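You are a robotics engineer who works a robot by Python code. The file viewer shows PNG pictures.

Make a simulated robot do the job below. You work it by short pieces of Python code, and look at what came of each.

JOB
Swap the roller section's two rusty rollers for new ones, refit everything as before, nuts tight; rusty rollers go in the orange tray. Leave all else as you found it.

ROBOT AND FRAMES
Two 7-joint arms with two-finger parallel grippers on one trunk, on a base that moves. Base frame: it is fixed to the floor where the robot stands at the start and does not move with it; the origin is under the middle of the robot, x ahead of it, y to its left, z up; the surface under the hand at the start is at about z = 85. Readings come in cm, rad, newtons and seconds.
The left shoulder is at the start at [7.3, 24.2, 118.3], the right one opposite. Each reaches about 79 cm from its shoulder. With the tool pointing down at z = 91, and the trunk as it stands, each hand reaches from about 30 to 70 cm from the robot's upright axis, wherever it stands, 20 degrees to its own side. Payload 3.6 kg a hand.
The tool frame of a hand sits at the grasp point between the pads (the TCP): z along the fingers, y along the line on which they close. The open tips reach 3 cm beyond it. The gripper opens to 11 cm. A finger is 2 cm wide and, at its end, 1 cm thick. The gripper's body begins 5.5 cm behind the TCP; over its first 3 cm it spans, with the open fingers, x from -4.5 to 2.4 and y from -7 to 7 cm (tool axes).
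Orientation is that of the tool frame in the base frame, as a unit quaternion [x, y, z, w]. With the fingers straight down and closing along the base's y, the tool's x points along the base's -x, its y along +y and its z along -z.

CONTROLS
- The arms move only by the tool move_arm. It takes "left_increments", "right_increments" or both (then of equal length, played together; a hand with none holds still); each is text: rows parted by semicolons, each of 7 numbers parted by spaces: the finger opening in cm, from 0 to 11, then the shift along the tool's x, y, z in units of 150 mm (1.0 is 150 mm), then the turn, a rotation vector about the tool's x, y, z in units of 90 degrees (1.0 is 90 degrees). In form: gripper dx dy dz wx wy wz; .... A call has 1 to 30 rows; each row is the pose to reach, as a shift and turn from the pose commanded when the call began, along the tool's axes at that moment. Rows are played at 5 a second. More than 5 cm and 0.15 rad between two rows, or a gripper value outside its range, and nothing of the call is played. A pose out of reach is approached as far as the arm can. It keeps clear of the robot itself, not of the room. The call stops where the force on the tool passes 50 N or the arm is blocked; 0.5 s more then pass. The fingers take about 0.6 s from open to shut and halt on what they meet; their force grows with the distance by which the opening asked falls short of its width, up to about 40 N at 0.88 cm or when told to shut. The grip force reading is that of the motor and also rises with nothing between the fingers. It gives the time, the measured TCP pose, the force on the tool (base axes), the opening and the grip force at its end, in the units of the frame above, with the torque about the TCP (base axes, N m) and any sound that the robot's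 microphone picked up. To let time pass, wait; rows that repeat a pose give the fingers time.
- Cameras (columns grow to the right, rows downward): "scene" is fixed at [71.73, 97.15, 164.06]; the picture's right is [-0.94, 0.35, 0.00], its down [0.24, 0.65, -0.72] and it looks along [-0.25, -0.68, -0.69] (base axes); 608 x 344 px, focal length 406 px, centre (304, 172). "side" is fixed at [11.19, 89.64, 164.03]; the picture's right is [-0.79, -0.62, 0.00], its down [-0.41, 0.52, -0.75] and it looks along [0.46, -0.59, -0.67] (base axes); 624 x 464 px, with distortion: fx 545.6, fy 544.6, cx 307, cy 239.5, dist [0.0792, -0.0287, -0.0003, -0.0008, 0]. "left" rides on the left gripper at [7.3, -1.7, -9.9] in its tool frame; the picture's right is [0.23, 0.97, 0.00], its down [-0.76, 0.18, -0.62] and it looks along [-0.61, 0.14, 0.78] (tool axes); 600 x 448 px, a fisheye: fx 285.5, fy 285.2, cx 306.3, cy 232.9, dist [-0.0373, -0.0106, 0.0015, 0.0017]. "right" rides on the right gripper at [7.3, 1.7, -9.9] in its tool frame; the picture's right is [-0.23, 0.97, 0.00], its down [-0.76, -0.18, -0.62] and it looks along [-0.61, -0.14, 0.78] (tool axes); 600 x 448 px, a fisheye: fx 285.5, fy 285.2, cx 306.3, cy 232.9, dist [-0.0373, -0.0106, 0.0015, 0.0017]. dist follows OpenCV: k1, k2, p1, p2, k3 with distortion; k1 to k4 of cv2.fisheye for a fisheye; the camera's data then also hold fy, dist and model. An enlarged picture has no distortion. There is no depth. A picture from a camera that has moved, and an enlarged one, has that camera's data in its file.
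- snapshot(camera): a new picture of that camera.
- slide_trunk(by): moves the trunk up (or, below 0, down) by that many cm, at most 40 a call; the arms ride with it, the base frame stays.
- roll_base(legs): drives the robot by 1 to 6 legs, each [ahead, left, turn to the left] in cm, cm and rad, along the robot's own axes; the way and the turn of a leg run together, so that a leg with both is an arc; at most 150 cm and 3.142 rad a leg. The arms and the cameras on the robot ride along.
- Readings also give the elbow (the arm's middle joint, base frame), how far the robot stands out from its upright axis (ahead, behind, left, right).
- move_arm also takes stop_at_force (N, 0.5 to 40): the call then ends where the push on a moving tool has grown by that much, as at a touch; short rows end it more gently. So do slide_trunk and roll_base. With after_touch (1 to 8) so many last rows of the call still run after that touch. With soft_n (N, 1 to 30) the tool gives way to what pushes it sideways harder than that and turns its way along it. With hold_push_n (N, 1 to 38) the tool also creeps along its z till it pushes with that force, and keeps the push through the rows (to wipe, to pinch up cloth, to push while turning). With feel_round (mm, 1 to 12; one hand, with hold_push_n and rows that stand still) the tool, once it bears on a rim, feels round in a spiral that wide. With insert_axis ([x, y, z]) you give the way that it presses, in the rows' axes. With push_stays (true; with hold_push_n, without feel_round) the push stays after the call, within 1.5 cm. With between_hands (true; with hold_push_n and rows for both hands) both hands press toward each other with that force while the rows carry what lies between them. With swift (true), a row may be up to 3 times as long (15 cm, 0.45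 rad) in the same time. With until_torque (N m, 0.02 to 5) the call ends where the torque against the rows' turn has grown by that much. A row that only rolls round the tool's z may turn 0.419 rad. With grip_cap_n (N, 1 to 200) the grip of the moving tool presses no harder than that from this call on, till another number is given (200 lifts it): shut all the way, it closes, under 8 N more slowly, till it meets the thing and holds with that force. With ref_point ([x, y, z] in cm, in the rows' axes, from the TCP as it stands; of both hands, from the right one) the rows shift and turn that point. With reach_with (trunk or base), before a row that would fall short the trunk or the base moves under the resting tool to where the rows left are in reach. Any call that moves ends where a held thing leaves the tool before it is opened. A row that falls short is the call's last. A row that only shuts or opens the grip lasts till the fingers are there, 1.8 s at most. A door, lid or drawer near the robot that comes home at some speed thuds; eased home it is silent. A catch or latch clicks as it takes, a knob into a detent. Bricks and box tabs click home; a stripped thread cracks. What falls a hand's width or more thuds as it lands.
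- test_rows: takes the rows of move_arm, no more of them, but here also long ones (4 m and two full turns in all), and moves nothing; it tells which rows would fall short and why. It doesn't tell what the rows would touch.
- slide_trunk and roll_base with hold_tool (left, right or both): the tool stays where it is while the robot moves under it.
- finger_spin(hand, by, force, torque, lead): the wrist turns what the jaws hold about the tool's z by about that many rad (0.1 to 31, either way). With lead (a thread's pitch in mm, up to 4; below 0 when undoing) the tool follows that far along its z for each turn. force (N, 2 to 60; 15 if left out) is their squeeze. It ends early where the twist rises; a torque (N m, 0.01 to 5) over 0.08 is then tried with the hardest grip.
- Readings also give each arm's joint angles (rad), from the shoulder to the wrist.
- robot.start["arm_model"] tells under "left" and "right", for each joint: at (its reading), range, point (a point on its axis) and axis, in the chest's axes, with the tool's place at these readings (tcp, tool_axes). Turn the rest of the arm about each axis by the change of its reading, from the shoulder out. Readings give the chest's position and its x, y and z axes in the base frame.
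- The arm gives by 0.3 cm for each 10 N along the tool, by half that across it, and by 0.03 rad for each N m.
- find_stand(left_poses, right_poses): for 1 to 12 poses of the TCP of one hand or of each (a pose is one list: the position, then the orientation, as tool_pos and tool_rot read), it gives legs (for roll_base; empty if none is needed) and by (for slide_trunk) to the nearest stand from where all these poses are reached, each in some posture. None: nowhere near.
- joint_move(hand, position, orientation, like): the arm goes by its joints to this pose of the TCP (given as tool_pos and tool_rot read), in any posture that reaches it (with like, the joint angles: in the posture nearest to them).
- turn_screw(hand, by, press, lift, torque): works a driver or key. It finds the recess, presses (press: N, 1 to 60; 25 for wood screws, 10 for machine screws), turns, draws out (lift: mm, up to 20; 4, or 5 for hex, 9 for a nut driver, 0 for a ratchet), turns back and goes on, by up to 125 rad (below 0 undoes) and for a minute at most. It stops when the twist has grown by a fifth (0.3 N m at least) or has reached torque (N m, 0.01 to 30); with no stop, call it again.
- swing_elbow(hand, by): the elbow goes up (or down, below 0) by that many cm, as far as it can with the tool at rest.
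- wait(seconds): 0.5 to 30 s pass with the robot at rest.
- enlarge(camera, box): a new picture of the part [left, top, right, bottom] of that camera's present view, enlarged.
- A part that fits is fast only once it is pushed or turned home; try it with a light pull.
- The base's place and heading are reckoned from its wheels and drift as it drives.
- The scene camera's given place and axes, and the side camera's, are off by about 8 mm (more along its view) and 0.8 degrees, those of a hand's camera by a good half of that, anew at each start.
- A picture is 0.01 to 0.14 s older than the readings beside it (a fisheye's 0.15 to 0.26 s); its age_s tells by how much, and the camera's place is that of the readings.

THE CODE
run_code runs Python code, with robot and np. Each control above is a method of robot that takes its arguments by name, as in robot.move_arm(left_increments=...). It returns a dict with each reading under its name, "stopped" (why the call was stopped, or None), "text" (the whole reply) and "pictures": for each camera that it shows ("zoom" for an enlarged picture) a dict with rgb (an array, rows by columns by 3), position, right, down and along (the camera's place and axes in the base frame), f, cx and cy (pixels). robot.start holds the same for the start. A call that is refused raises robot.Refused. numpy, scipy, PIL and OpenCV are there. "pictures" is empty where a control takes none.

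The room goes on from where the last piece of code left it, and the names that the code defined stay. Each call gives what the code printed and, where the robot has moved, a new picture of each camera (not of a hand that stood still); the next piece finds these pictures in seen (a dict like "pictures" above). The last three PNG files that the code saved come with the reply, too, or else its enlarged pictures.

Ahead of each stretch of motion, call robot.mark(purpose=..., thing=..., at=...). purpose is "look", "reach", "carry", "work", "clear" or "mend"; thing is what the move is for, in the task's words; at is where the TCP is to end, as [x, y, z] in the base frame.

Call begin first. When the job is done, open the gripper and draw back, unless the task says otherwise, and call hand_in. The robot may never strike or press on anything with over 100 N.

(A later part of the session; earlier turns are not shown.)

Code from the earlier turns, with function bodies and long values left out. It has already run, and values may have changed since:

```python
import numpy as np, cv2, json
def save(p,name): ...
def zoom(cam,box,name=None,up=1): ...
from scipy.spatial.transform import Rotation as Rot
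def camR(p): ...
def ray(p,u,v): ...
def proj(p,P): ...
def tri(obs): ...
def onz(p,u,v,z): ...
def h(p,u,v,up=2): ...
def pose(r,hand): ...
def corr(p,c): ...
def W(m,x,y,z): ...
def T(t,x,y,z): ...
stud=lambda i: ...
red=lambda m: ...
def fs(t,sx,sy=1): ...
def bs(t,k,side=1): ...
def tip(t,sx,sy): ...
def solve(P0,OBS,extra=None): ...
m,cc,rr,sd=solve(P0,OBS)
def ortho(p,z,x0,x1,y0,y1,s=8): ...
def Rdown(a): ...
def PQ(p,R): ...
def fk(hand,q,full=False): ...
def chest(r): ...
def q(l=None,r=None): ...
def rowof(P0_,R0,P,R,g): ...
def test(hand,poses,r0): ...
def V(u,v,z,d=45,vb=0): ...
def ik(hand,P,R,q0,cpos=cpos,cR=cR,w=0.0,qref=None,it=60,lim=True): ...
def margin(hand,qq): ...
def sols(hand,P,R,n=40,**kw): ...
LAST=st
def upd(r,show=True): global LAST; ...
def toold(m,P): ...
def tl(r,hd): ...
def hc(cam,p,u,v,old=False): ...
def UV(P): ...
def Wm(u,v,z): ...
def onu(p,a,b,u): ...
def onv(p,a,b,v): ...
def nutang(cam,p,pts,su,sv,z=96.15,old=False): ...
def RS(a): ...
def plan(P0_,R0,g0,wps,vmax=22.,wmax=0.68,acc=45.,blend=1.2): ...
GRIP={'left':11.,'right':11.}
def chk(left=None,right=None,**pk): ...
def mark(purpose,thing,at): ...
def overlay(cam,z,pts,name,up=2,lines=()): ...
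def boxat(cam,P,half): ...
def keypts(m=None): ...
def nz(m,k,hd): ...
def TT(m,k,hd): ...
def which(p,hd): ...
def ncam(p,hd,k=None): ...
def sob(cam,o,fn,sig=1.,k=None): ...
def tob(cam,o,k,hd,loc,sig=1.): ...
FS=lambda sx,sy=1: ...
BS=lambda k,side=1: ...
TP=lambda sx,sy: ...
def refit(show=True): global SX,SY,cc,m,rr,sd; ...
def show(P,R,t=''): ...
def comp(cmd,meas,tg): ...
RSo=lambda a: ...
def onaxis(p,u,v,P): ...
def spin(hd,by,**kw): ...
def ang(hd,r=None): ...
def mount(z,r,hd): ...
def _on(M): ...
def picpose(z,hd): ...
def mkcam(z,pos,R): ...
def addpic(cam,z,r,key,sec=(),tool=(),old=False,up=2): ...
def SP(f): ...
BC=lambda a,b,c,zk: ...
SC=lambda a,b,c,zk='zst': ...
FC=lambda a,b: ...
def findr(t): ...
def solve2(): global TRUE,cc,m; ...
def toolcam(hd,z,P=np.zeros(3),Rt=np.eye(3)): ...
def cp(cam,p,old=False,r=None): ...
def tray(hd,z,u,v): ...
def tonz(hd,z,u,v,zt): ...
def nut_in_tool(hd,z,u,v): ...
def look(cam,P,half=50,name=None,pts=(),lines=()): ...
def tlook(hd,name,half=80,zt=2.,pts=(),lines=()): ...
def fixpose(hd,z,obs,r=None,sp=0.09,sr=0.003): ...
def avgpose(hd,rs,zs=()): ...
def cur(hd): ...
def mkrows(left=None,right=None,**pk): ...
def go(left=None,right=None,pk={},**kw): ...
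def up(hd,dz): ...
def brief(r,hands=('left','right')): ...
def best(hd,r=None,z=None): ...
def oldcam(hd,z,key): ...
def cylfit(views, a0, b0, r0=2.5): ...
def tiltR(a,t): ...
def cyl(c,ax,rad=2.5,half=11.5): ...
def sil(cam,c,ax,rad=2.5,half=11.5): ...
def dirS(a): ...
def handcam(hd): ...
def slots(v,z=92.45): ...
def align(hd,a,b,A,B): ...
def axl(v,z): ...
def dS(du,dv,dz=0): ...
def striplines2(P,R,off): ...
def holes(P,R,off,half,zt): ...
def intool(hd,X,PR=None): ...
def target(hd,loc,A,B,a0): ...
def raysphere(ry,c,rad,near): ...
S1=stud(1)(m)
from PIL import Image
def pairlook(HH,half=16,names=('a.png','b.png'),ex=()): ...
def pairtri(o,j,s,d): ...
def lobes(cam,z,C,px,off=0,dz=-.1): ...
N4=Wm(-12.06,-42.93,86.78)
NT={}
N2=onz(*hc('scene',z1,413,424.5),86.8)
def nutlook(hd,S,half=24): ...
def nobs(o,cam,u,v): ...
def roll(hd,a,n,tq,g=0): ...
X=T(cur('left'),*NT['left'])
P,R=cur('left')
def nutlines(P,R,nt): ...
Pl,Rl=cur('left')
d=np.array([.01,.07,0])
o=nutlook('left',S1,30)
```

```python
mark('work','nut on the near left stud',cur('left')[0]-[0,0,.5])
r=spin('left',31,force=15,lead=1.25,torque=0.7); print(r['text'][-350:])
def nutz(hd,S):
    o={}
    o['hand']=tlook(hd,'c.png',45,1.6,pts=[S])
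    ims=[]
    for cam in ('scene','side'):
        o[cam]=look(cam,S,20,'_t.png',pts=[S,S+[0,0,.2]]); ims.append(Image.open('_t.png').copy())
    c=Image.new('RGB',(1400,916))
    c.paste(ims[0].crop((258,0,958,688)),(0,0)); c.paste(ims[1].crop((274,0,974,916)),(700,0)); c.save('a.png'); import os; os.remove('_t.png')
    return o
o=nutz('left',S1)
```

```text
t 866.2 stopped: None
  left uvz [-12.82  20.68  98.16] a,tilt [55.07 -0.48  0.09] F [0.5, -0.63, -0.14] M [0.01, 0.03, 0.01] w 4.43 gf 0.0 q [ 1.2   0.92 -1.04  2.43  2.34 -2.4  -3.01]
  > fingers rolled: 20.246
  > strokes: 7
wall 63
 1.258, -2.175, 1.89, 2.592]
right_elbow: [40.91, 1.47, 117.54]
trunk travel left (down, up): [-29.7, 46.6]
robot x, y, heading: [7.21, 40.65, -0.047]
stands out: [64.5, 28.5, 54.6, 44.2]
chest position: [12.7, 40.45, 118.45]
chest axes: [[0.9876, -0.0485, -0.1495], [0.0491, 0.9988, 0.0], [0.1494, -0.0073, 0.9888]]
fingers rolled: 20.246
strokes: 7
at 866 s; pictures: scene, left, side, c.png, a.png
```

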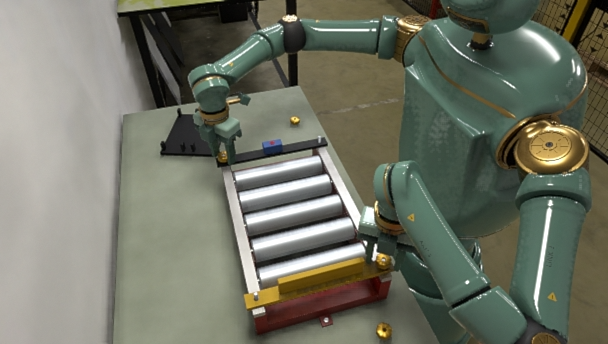

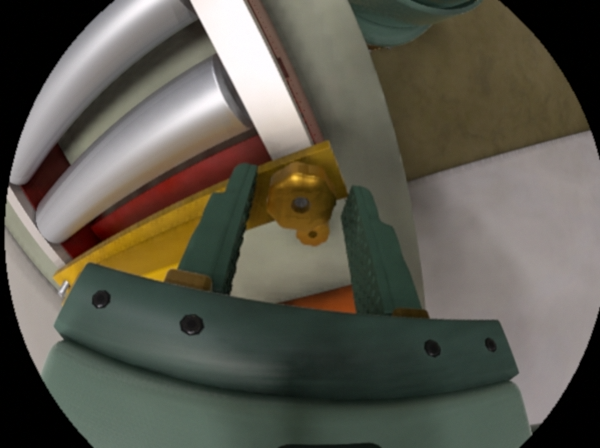

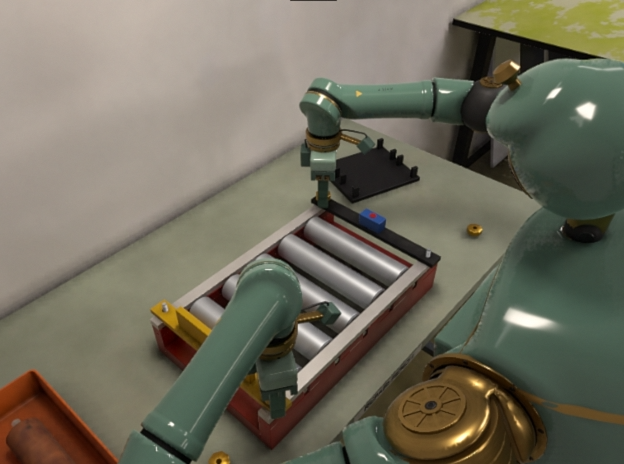

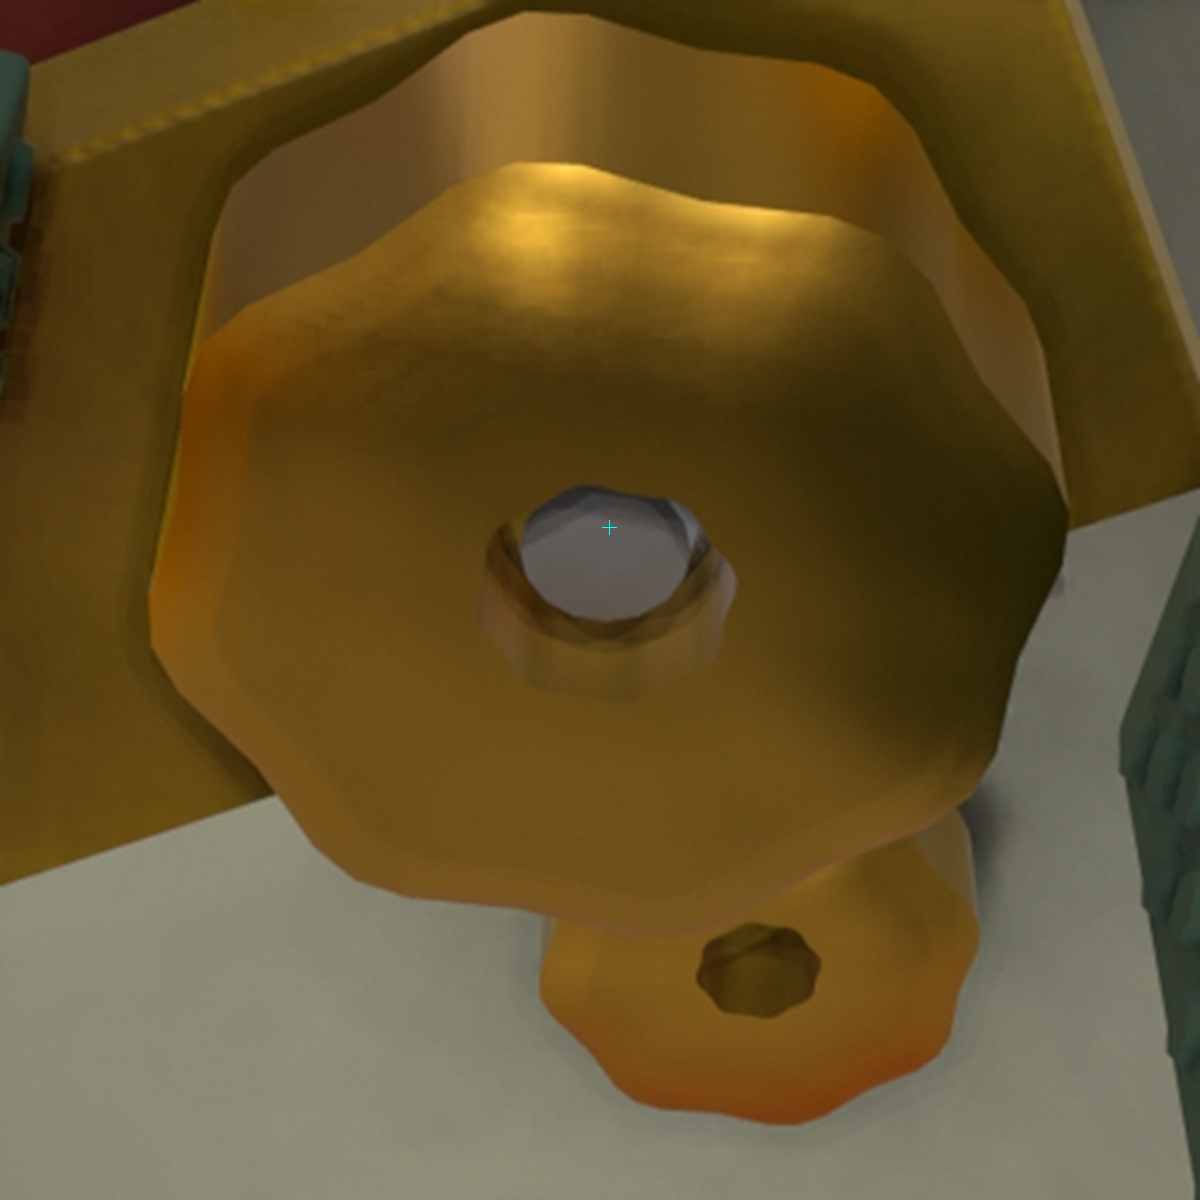

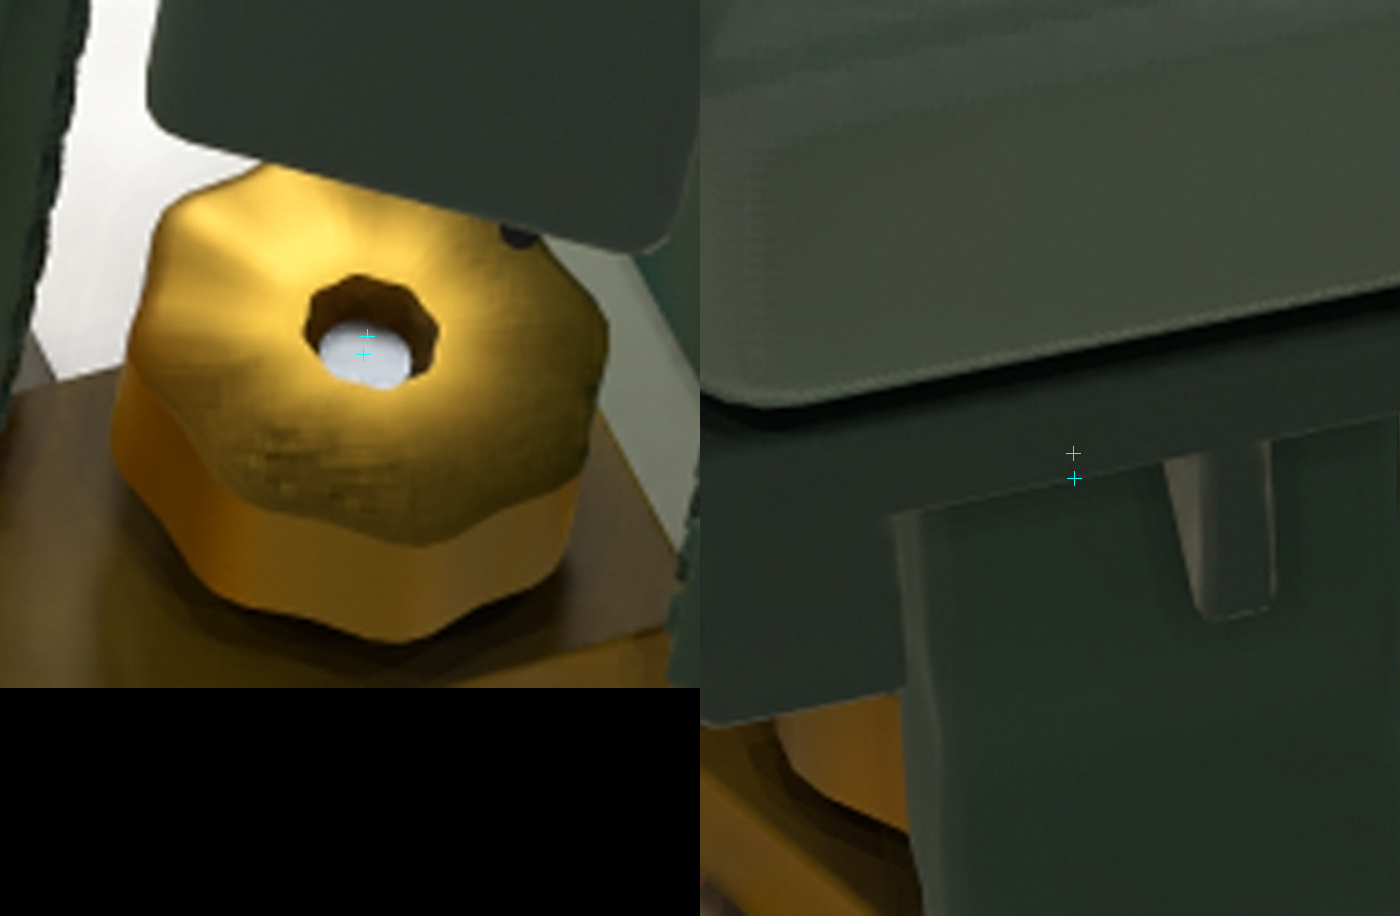

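```python
r=spin('left',9,force=15,lead=1.25,torque=0.7); print(r['text'][-350:])
o=nutz('left',S1)
```

```text
t 904.5 stopped: None
  left uvz [-12.81  20.52  98.08] a,tilt [79.35 -0.04 -0.01] F [-0.46, 0.04, 0.3] M [-0.01, -0.02, 0.02] w 4.41 gf 0.1 q [ 1.36  0.95 -1.22  2.43  2.25 -2.2  -2.71]
  > fingers rolled: 9.006
  > strokes: 4
wall 45
 1.258, -2.175, 1.888, 2.592]
right_elbow: [40.91, 1.47, 117.54]
trunk travel left (down, up): [-29.8, 46.5]
robot x, y, heading: [7.21, 40.65, -0.047]
stands out: [64.5, 28.5, 55.0, 44.2]
chest position: [12.7, 40.45, 118.47]
chest axes: [[0.9876, -0.0485, -0.1493], [0.0491, 0.9988, 0.0], [0.1492, -0.0073, 0.9888]]
fingers rolled: 9.006
strokes: 4
at 905 s; pictures: scene, left, side, c.png, a.png
```

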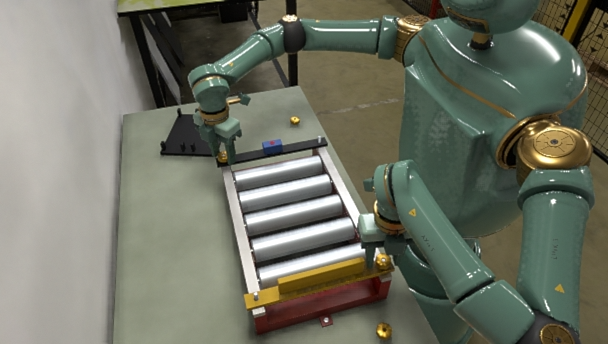

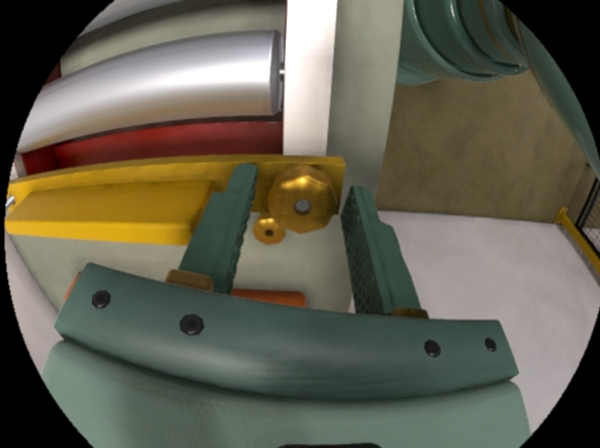

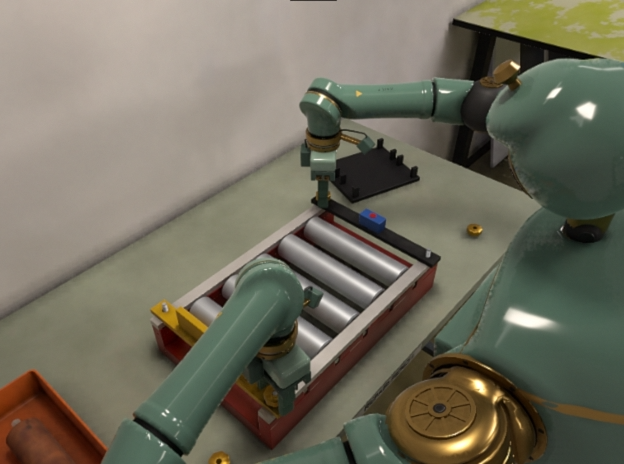

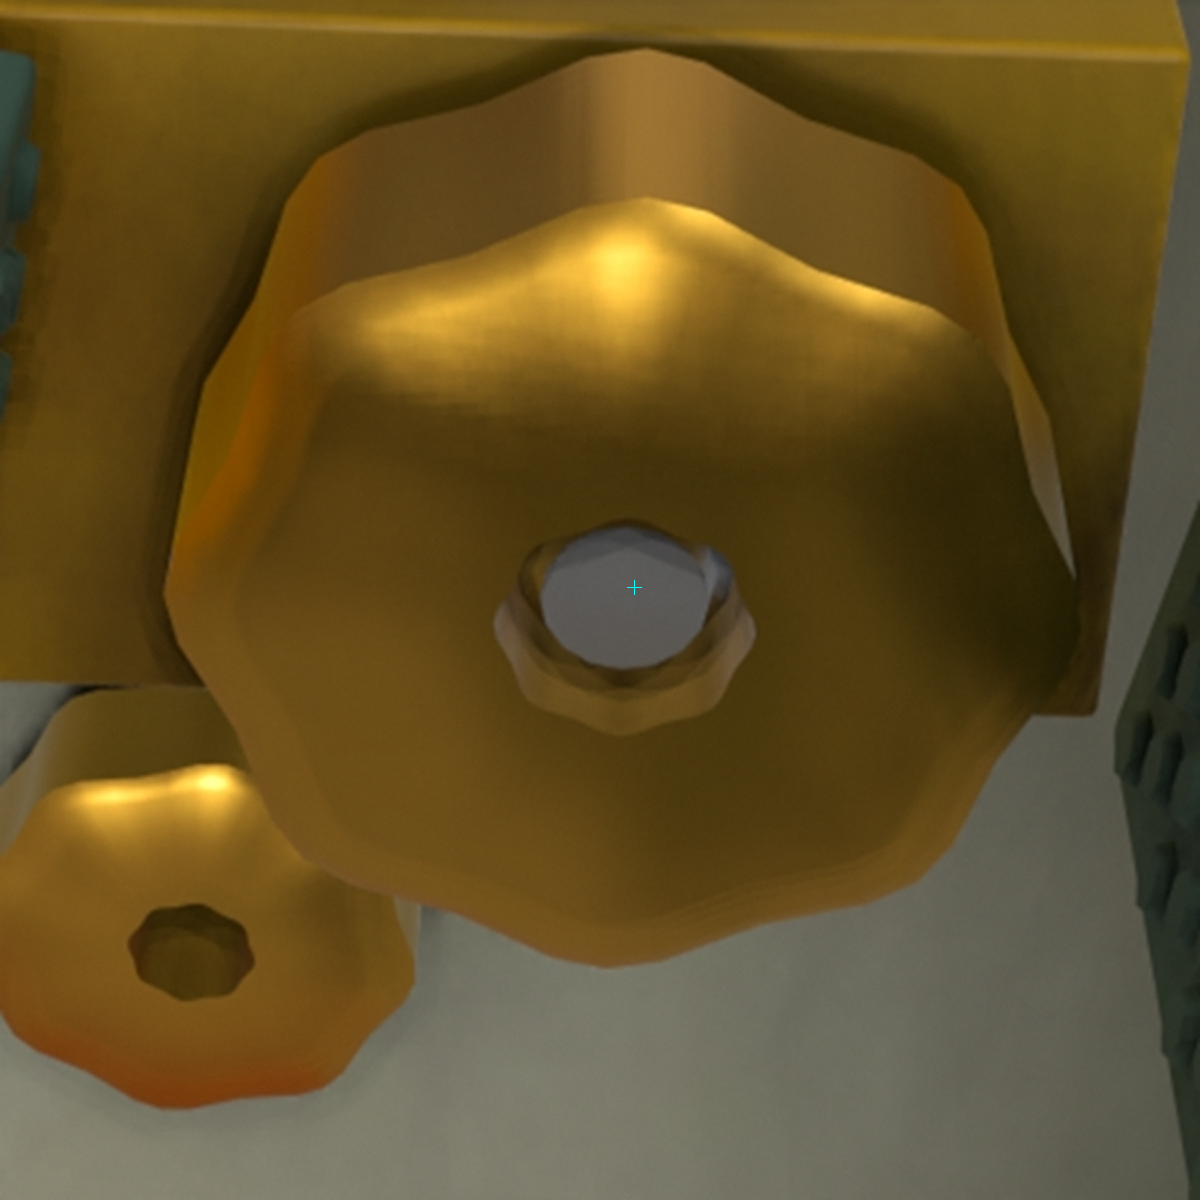

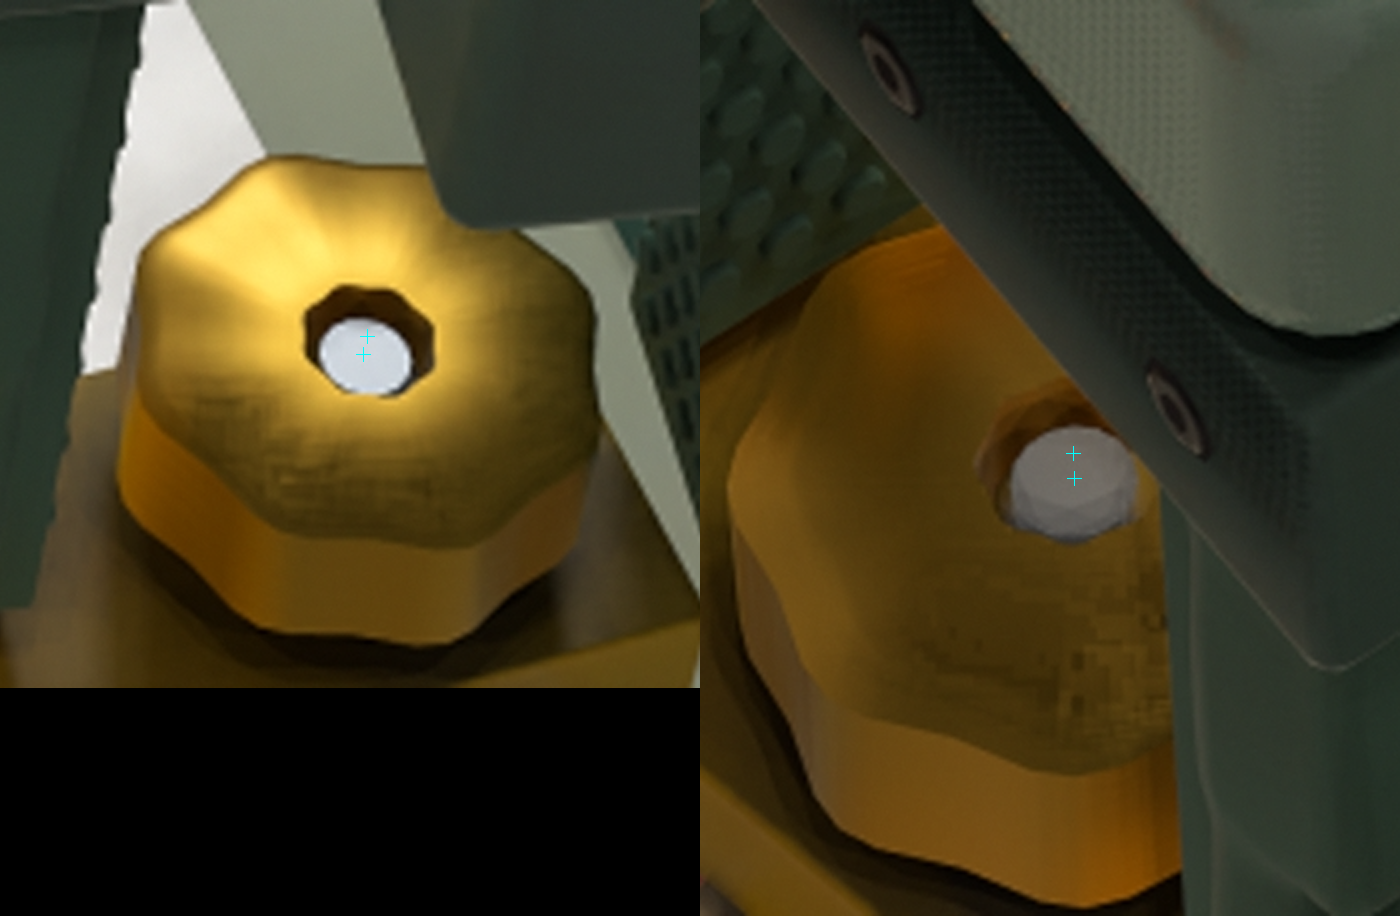

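```python
C1=np.r_[S1[:2],96.41]
L=lobes('scene',o['scene'],C1,[(142,258),(280,157),(588,290),(597,440),(462,547),(288,535),(148,402)],258); print(L)
fa=np.mean([x[1] for x in L])-22.5; print('flats at',fa)
a_=fa+45*np.round((79.35+35-fa)/45); print(a_)
Pl,Rl=cur('left'); Pg=np.r_[S1[:2],98.0]
mark('work','nut on the near left stud',Pg)
r=go([dict(p=Pg,R=RS(a_),g=3.7,hold=1),dict(g=0,hold=3)],None)
z4=tlook('left','b.png',60,1.5)
r=roll('left',.6,12,.8)
z5=tlook('left','c.png',60,1.5)
```

```text
[(np.float64(1.55), np.float64(1.1)), (np.float64(1.56), np.float64(41.4)), (np.float64(1.62), np.float64(44.5)), (np.float64(1.61), np.float64(1.5)), (np.float64(1.61), np.float64(43.7)), (np.float64(1.61), np.float64(2.7)), (np.float64(1.54), np.float64(44.3))]
flats at 3.099999999999998
93.1
9 rows
t 906.7 stopped: None
  left uvz [-12.91  20.51  98.02] a,tilt [93.53 -0.13  0.09] F [-0.7, 1.92, -0.37] M [0.06, 0.24, -0.01] w 2.95 gf 39.9 q [ 1.39  0.96 -1.26  2.43  2.23 -2.16 -2.48]
t 910.2 stopped: None
  left uvz [-12.95  20.46  98.05] a,tilt [60.06 -0.03 -0.02] F [-3.3, -0.3, 1.5] M [-0.02, 0.01, 0.57] w 2.79 gf 40.1 q [ 1.29  0.94 -1.14  2.43  2.28 -2.27 -3.  ]
at 910 s; pictures: scene, left, side, b.png, c.png
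```

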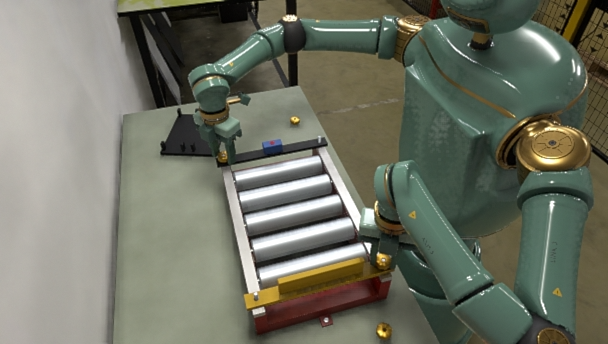

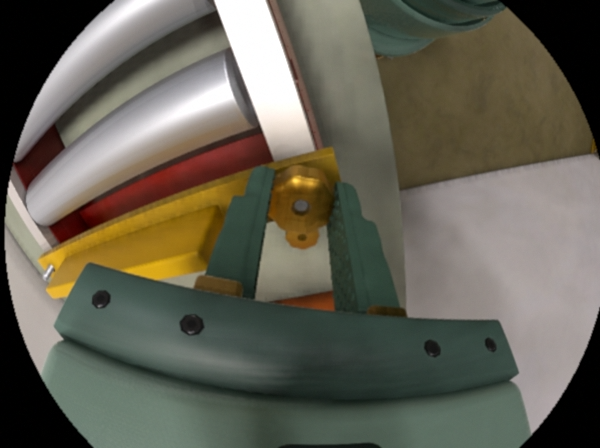

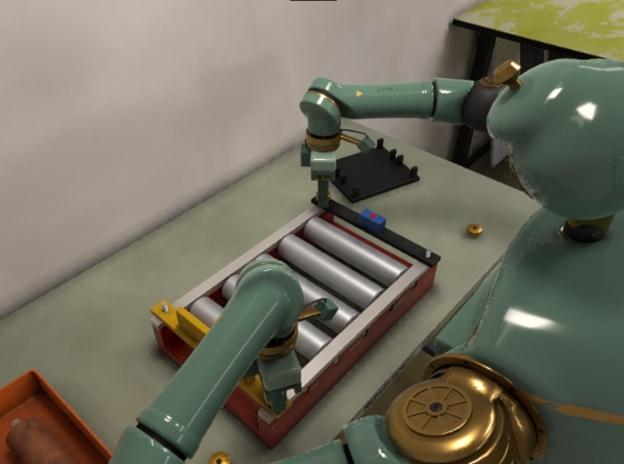

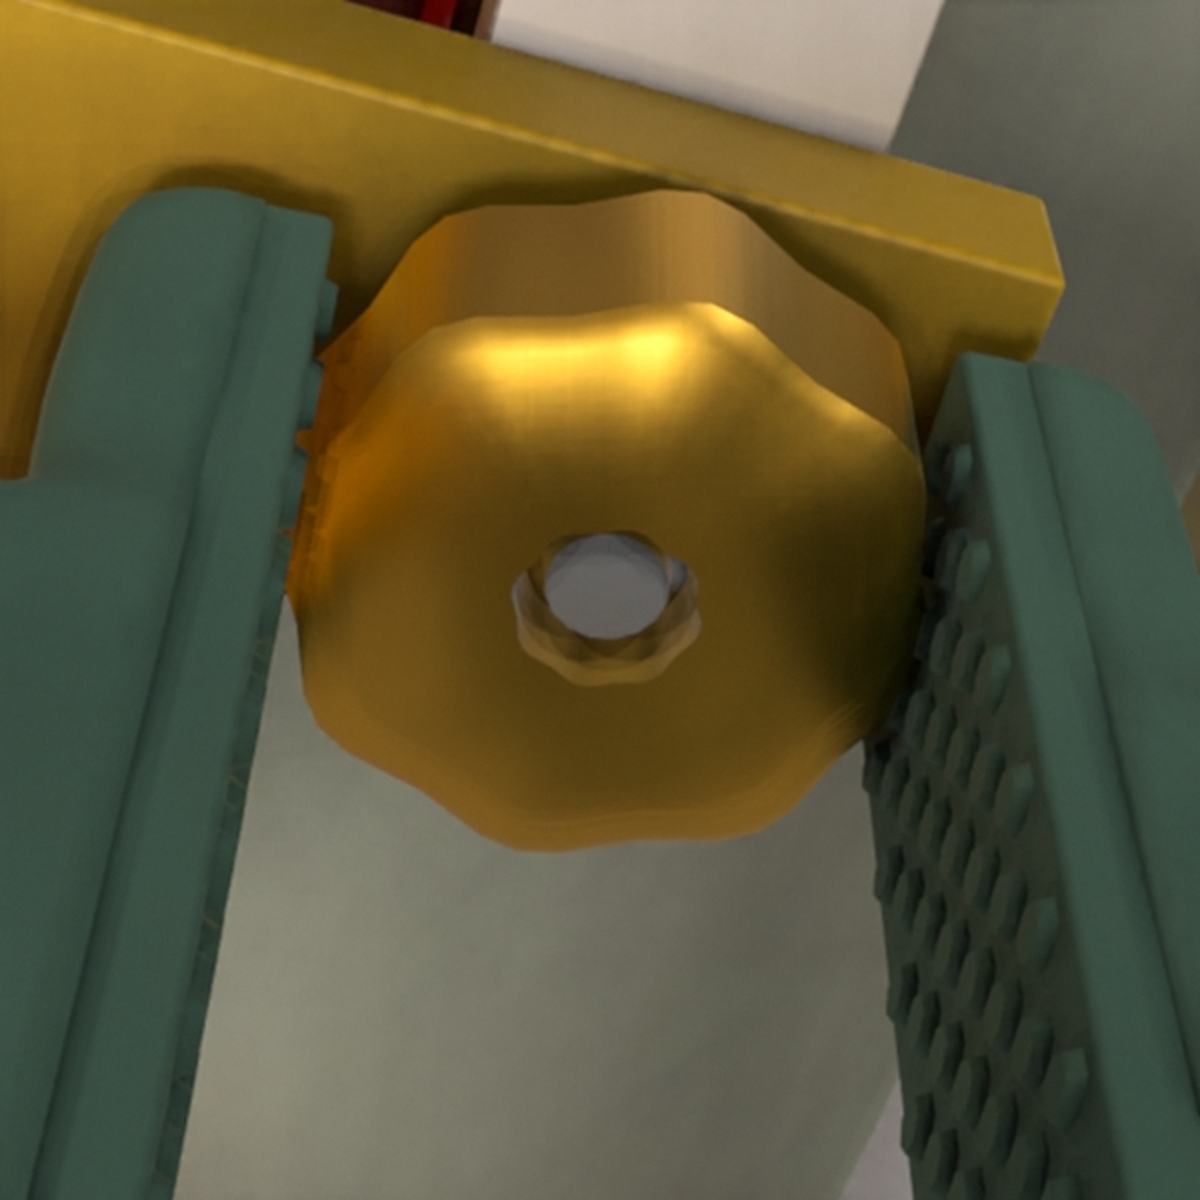

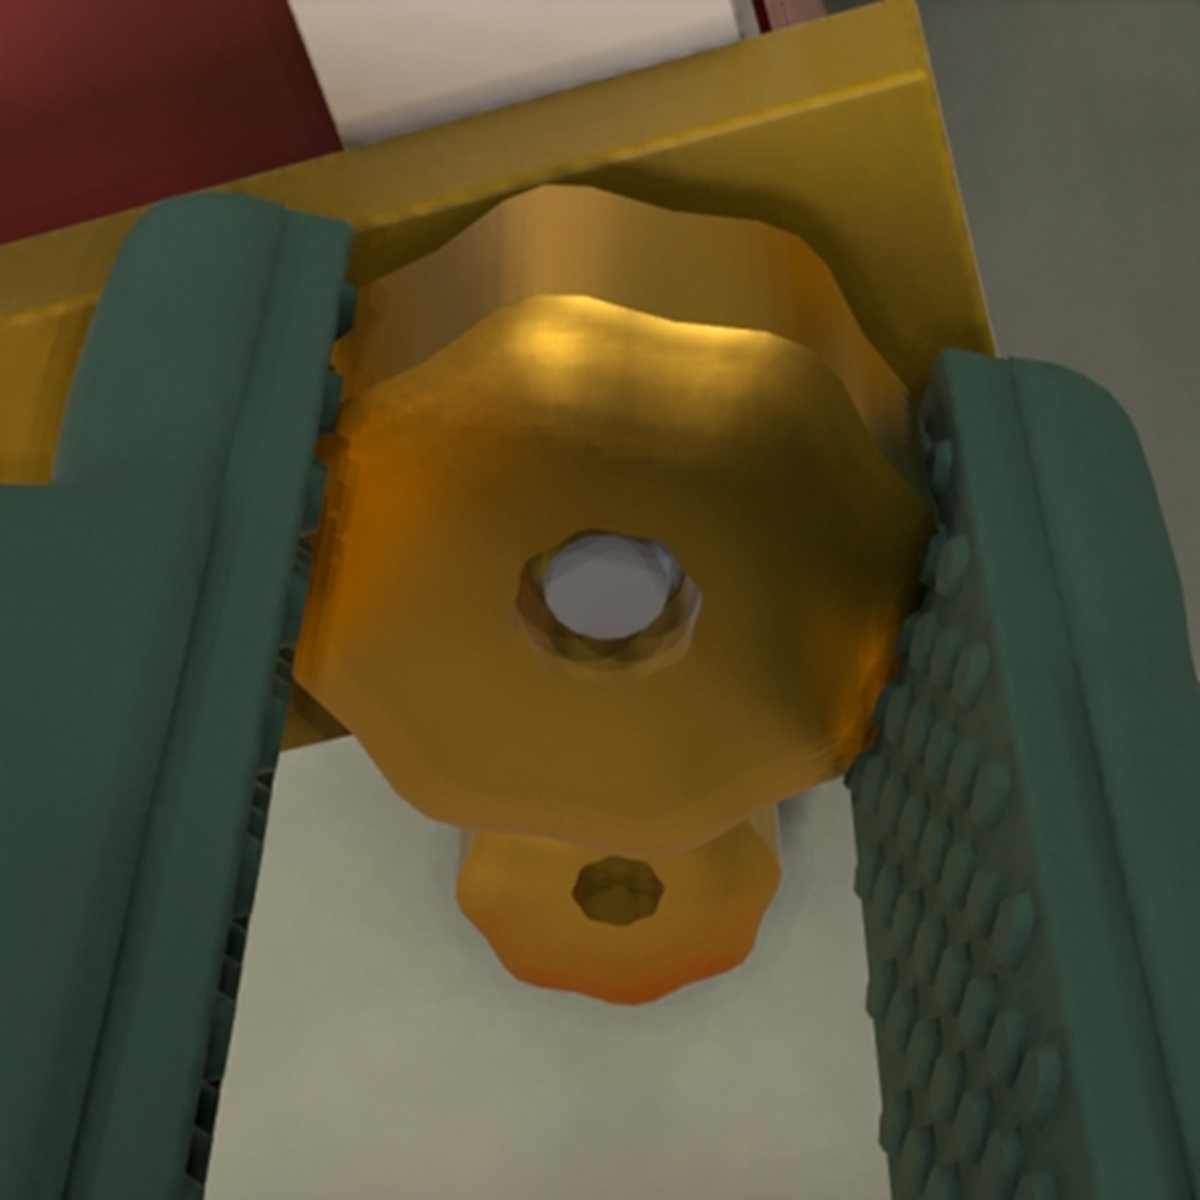

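```python
print(LAST.get("left joints allow a turn about the tool's z of"))
t=robot.test_rows(left_increments='0 0 0 0 0 0 0.06;0 0 0 0 0 0 0.12;0 0 0 0 0 0 0.18')['text']; print(t)
if 'every row' in t:
    r=roll('left',.24,8,.3)
    z5=tlook('left','c.png',60,1.5)
```

```text
[0.349, -6.283]
every row is in reach
t 912.8 stopped: None
  left uvz [-12.93  20.48  98.12] a,tilt [46.39  0.07  0.27] F [-2.3, 2.4, 1.6] M [0.0, 0.03, 0.68] w 2.87 gf 39.9 q [ 1.07  0.85 -0.89  2.42  2.48 -2.61 -3.01]
at 913 s; pictures: scene, left, side, c.png
```

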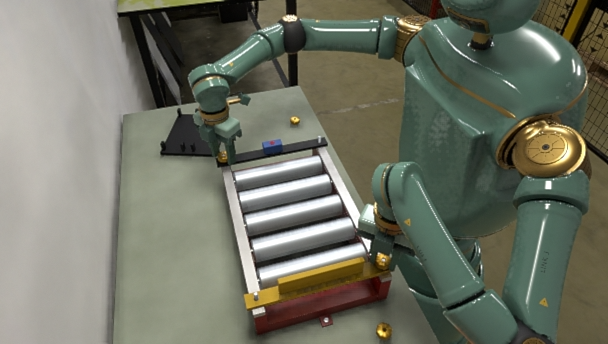

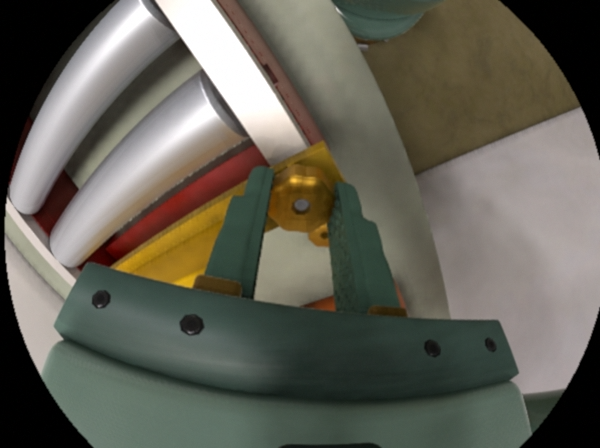

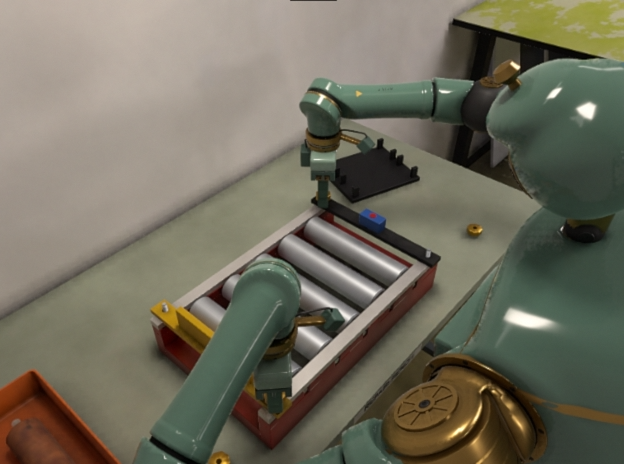

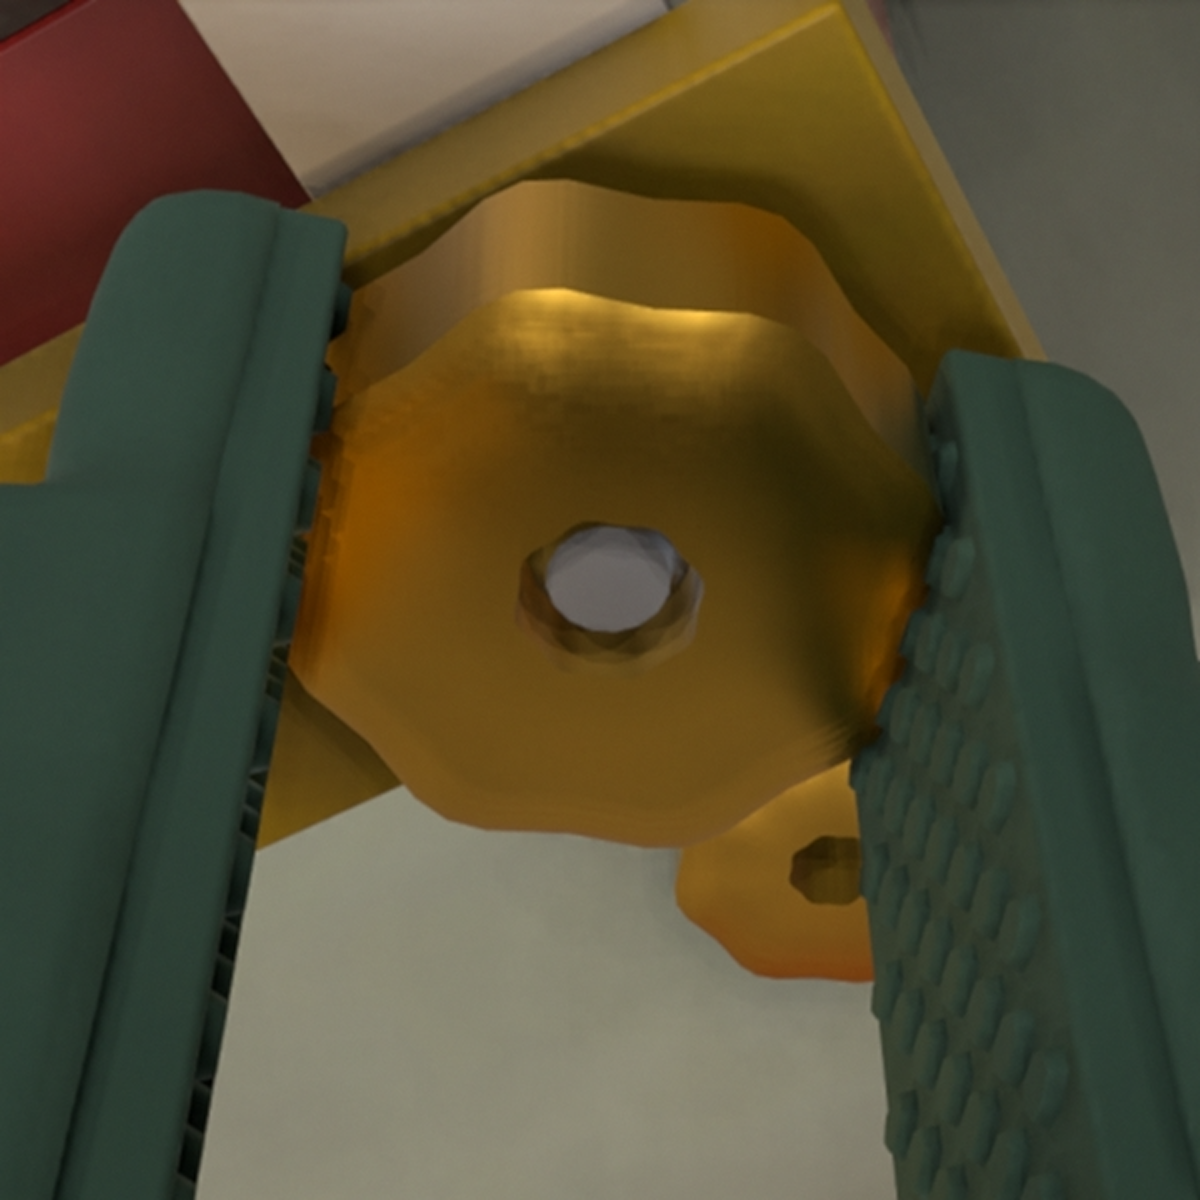

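```python
Pl,Rl=cur('left'); Pr,Rr=cur('right'); GRIP['left']=0
G2=N2+[0,0,1.7]; G4=N4+[0,0,1.7]
wl=[dict(g=4.4,hold=2),dict(p=Pl+[0,0,2.5],v=8),dict(p=Pl+dS(0,1,4.3),R=RS(-290)),dict(p=Wm(-11.5,26,102.5),R=RS(-215)),dict(p=Wm(-10.4,29.6,101),R=RS(-140)),dict(p=G2+[0,0,7.5],R=RS(-78)),dict(p=G2,v=6)]
wr=[dict(p=Pr+[0,0,2.5],v=8),dict(p=Pr+dS(-1,-1,4.5),R=RS(-300)),dict(p=Wm(3,-30,102.5),R=RS(-225)),dict(p=Wm(-6,-38.5,100.5),R=RS(-150)),dict(p=G4+[0,0,6.5],R=RS(-90)),dict(p=G4,v=6)]
chk(wl,wr,blend=.8);
```

```text
42 rows: left hand would fall short: row 14, 15, 16, 17, 18, 19, 20, 21 (row 14: joint 6, 7 at its end (1 is at the shoulder); short by 0.7 cm and 3.264 rad; another posture of the arm reaches the last pose; with reach_with the robot looks for a place from which the rows are in reach)
right hand would fall short: row 13, 14, 15, 16, 17, 18, 19, 20, 21 (row 13: joint 5, 7 at its end (1 is at the shoulder); short by 0.8 cm and 2.042 rad; another posture of the arm reaches the last pose; with reach_with the robot looks for a place from which the rows are in reach)
at 913 s; pictures: scene, side
```

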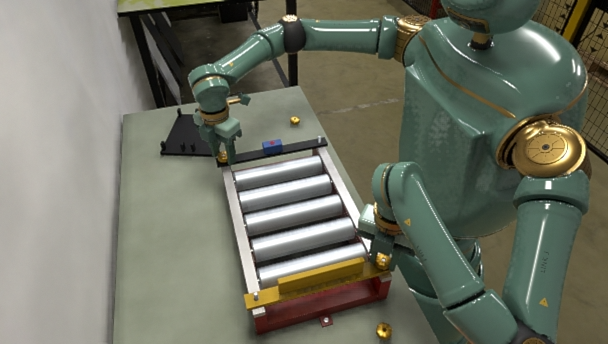

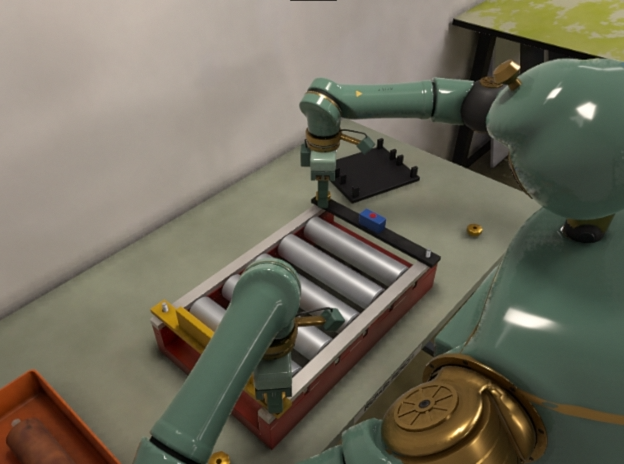

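```python
def chk2(left=None,right=None,**pk):
    pl,n=mkrows(left,right,**pk); k=int(np.ceil(n/30)); idx=sorted(set(list(range(k-1,n,k))+[n-1]))[-30:]; kw={}
    for hd in pl:
        rows=[]; prev=np.zeros(3)
        for i in idx:
            x=np.array(rowof(*pose(LAST,hd),*pl[hd][i]).split(),float); w=x[4:]; nw=np.linalg.norm(w)
            if nw>1e-6:
                w2=w*(1-4/nw)
                if np.linalg.norm(w2-prev)<np.linalg.norm(w-prev): w=w2
            prev=w; rows.append(' '.join(f'{v:.4f}' for v in np.r_[x[:4],w]))
        kw[hd+'_increments']=';'.join(rows)
    r=robot.test_rows(**kw); print(n,'rows:',r['text'])
chk2(wl,wr,blend=.8)
pl,n=mkrows(wl,wr,blend=.8)
for hd in pl:
    c=int(np.ceil(n/2)); Rs=[cur(hd)[1],pl[hd][c-1][1],pl[hd][-1][1]]
    print(hd,[round(np.degrees(Rot.from_matrix(Rs[i].T@Rs[i+1]).magnitude()),1) for i in(0,1)])
```

```text
42 rows: every row is in reach
left [np.float64(128.3), np.float64(107.3)]
right [np.float64(146.0), np.float64(85.1)]
at 913 s; pictures: scene, side
```

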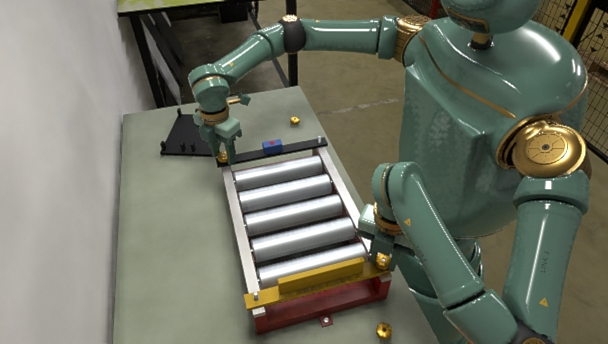

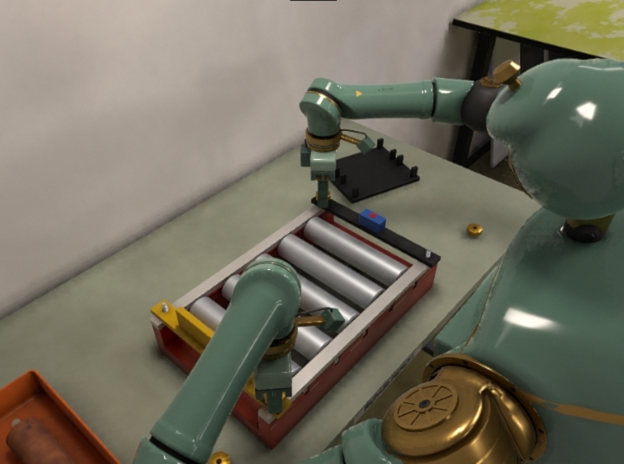

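```python
mark('reach','nuts for the near right and far left studs',G4)
r=go(wl,wr,pk=dict(blend=.8))
z4=tlook('left','b.png',60,1.7,pts=[N2,T(cur('left'),0,0,1.7)])
z5=tlook('right','c.png',60,1.7,pts=[N4,T(cur('right'),0,0,1.7)])
print(intool('left',N2).round(2),intool('right',N4).round(2))
```

```text
42 rows
t 922.6 stopped: None
  left uvz [-9.97 29.84 88.47] a,tilt [-79.5   -0.16   0.18] F [0.5, 0.6, -0.8] M [-0.02, -0.02, 0.07] w 4.39 gf 0.2 q [ 1.27  1.23 -1.46  2.24  1.77 -1.7   0.14]
  right uvz [-11.98 -43.01  88.43] a,tilt [-89.84   0.25   0.02] F [-0.7, 0.1, -0.1] M [-0.01, 0.0, 0.04] w 4.44 gf 0.0 q [ 1.82  1.59 -2.05  2.13 -2.21  1.48 -1.42]
[ 0.14 -0.12  1.67] [ 0.07 -0.08  1.65]
at 923 s; pictures: scene, right, left, side, b.png, c.png
```

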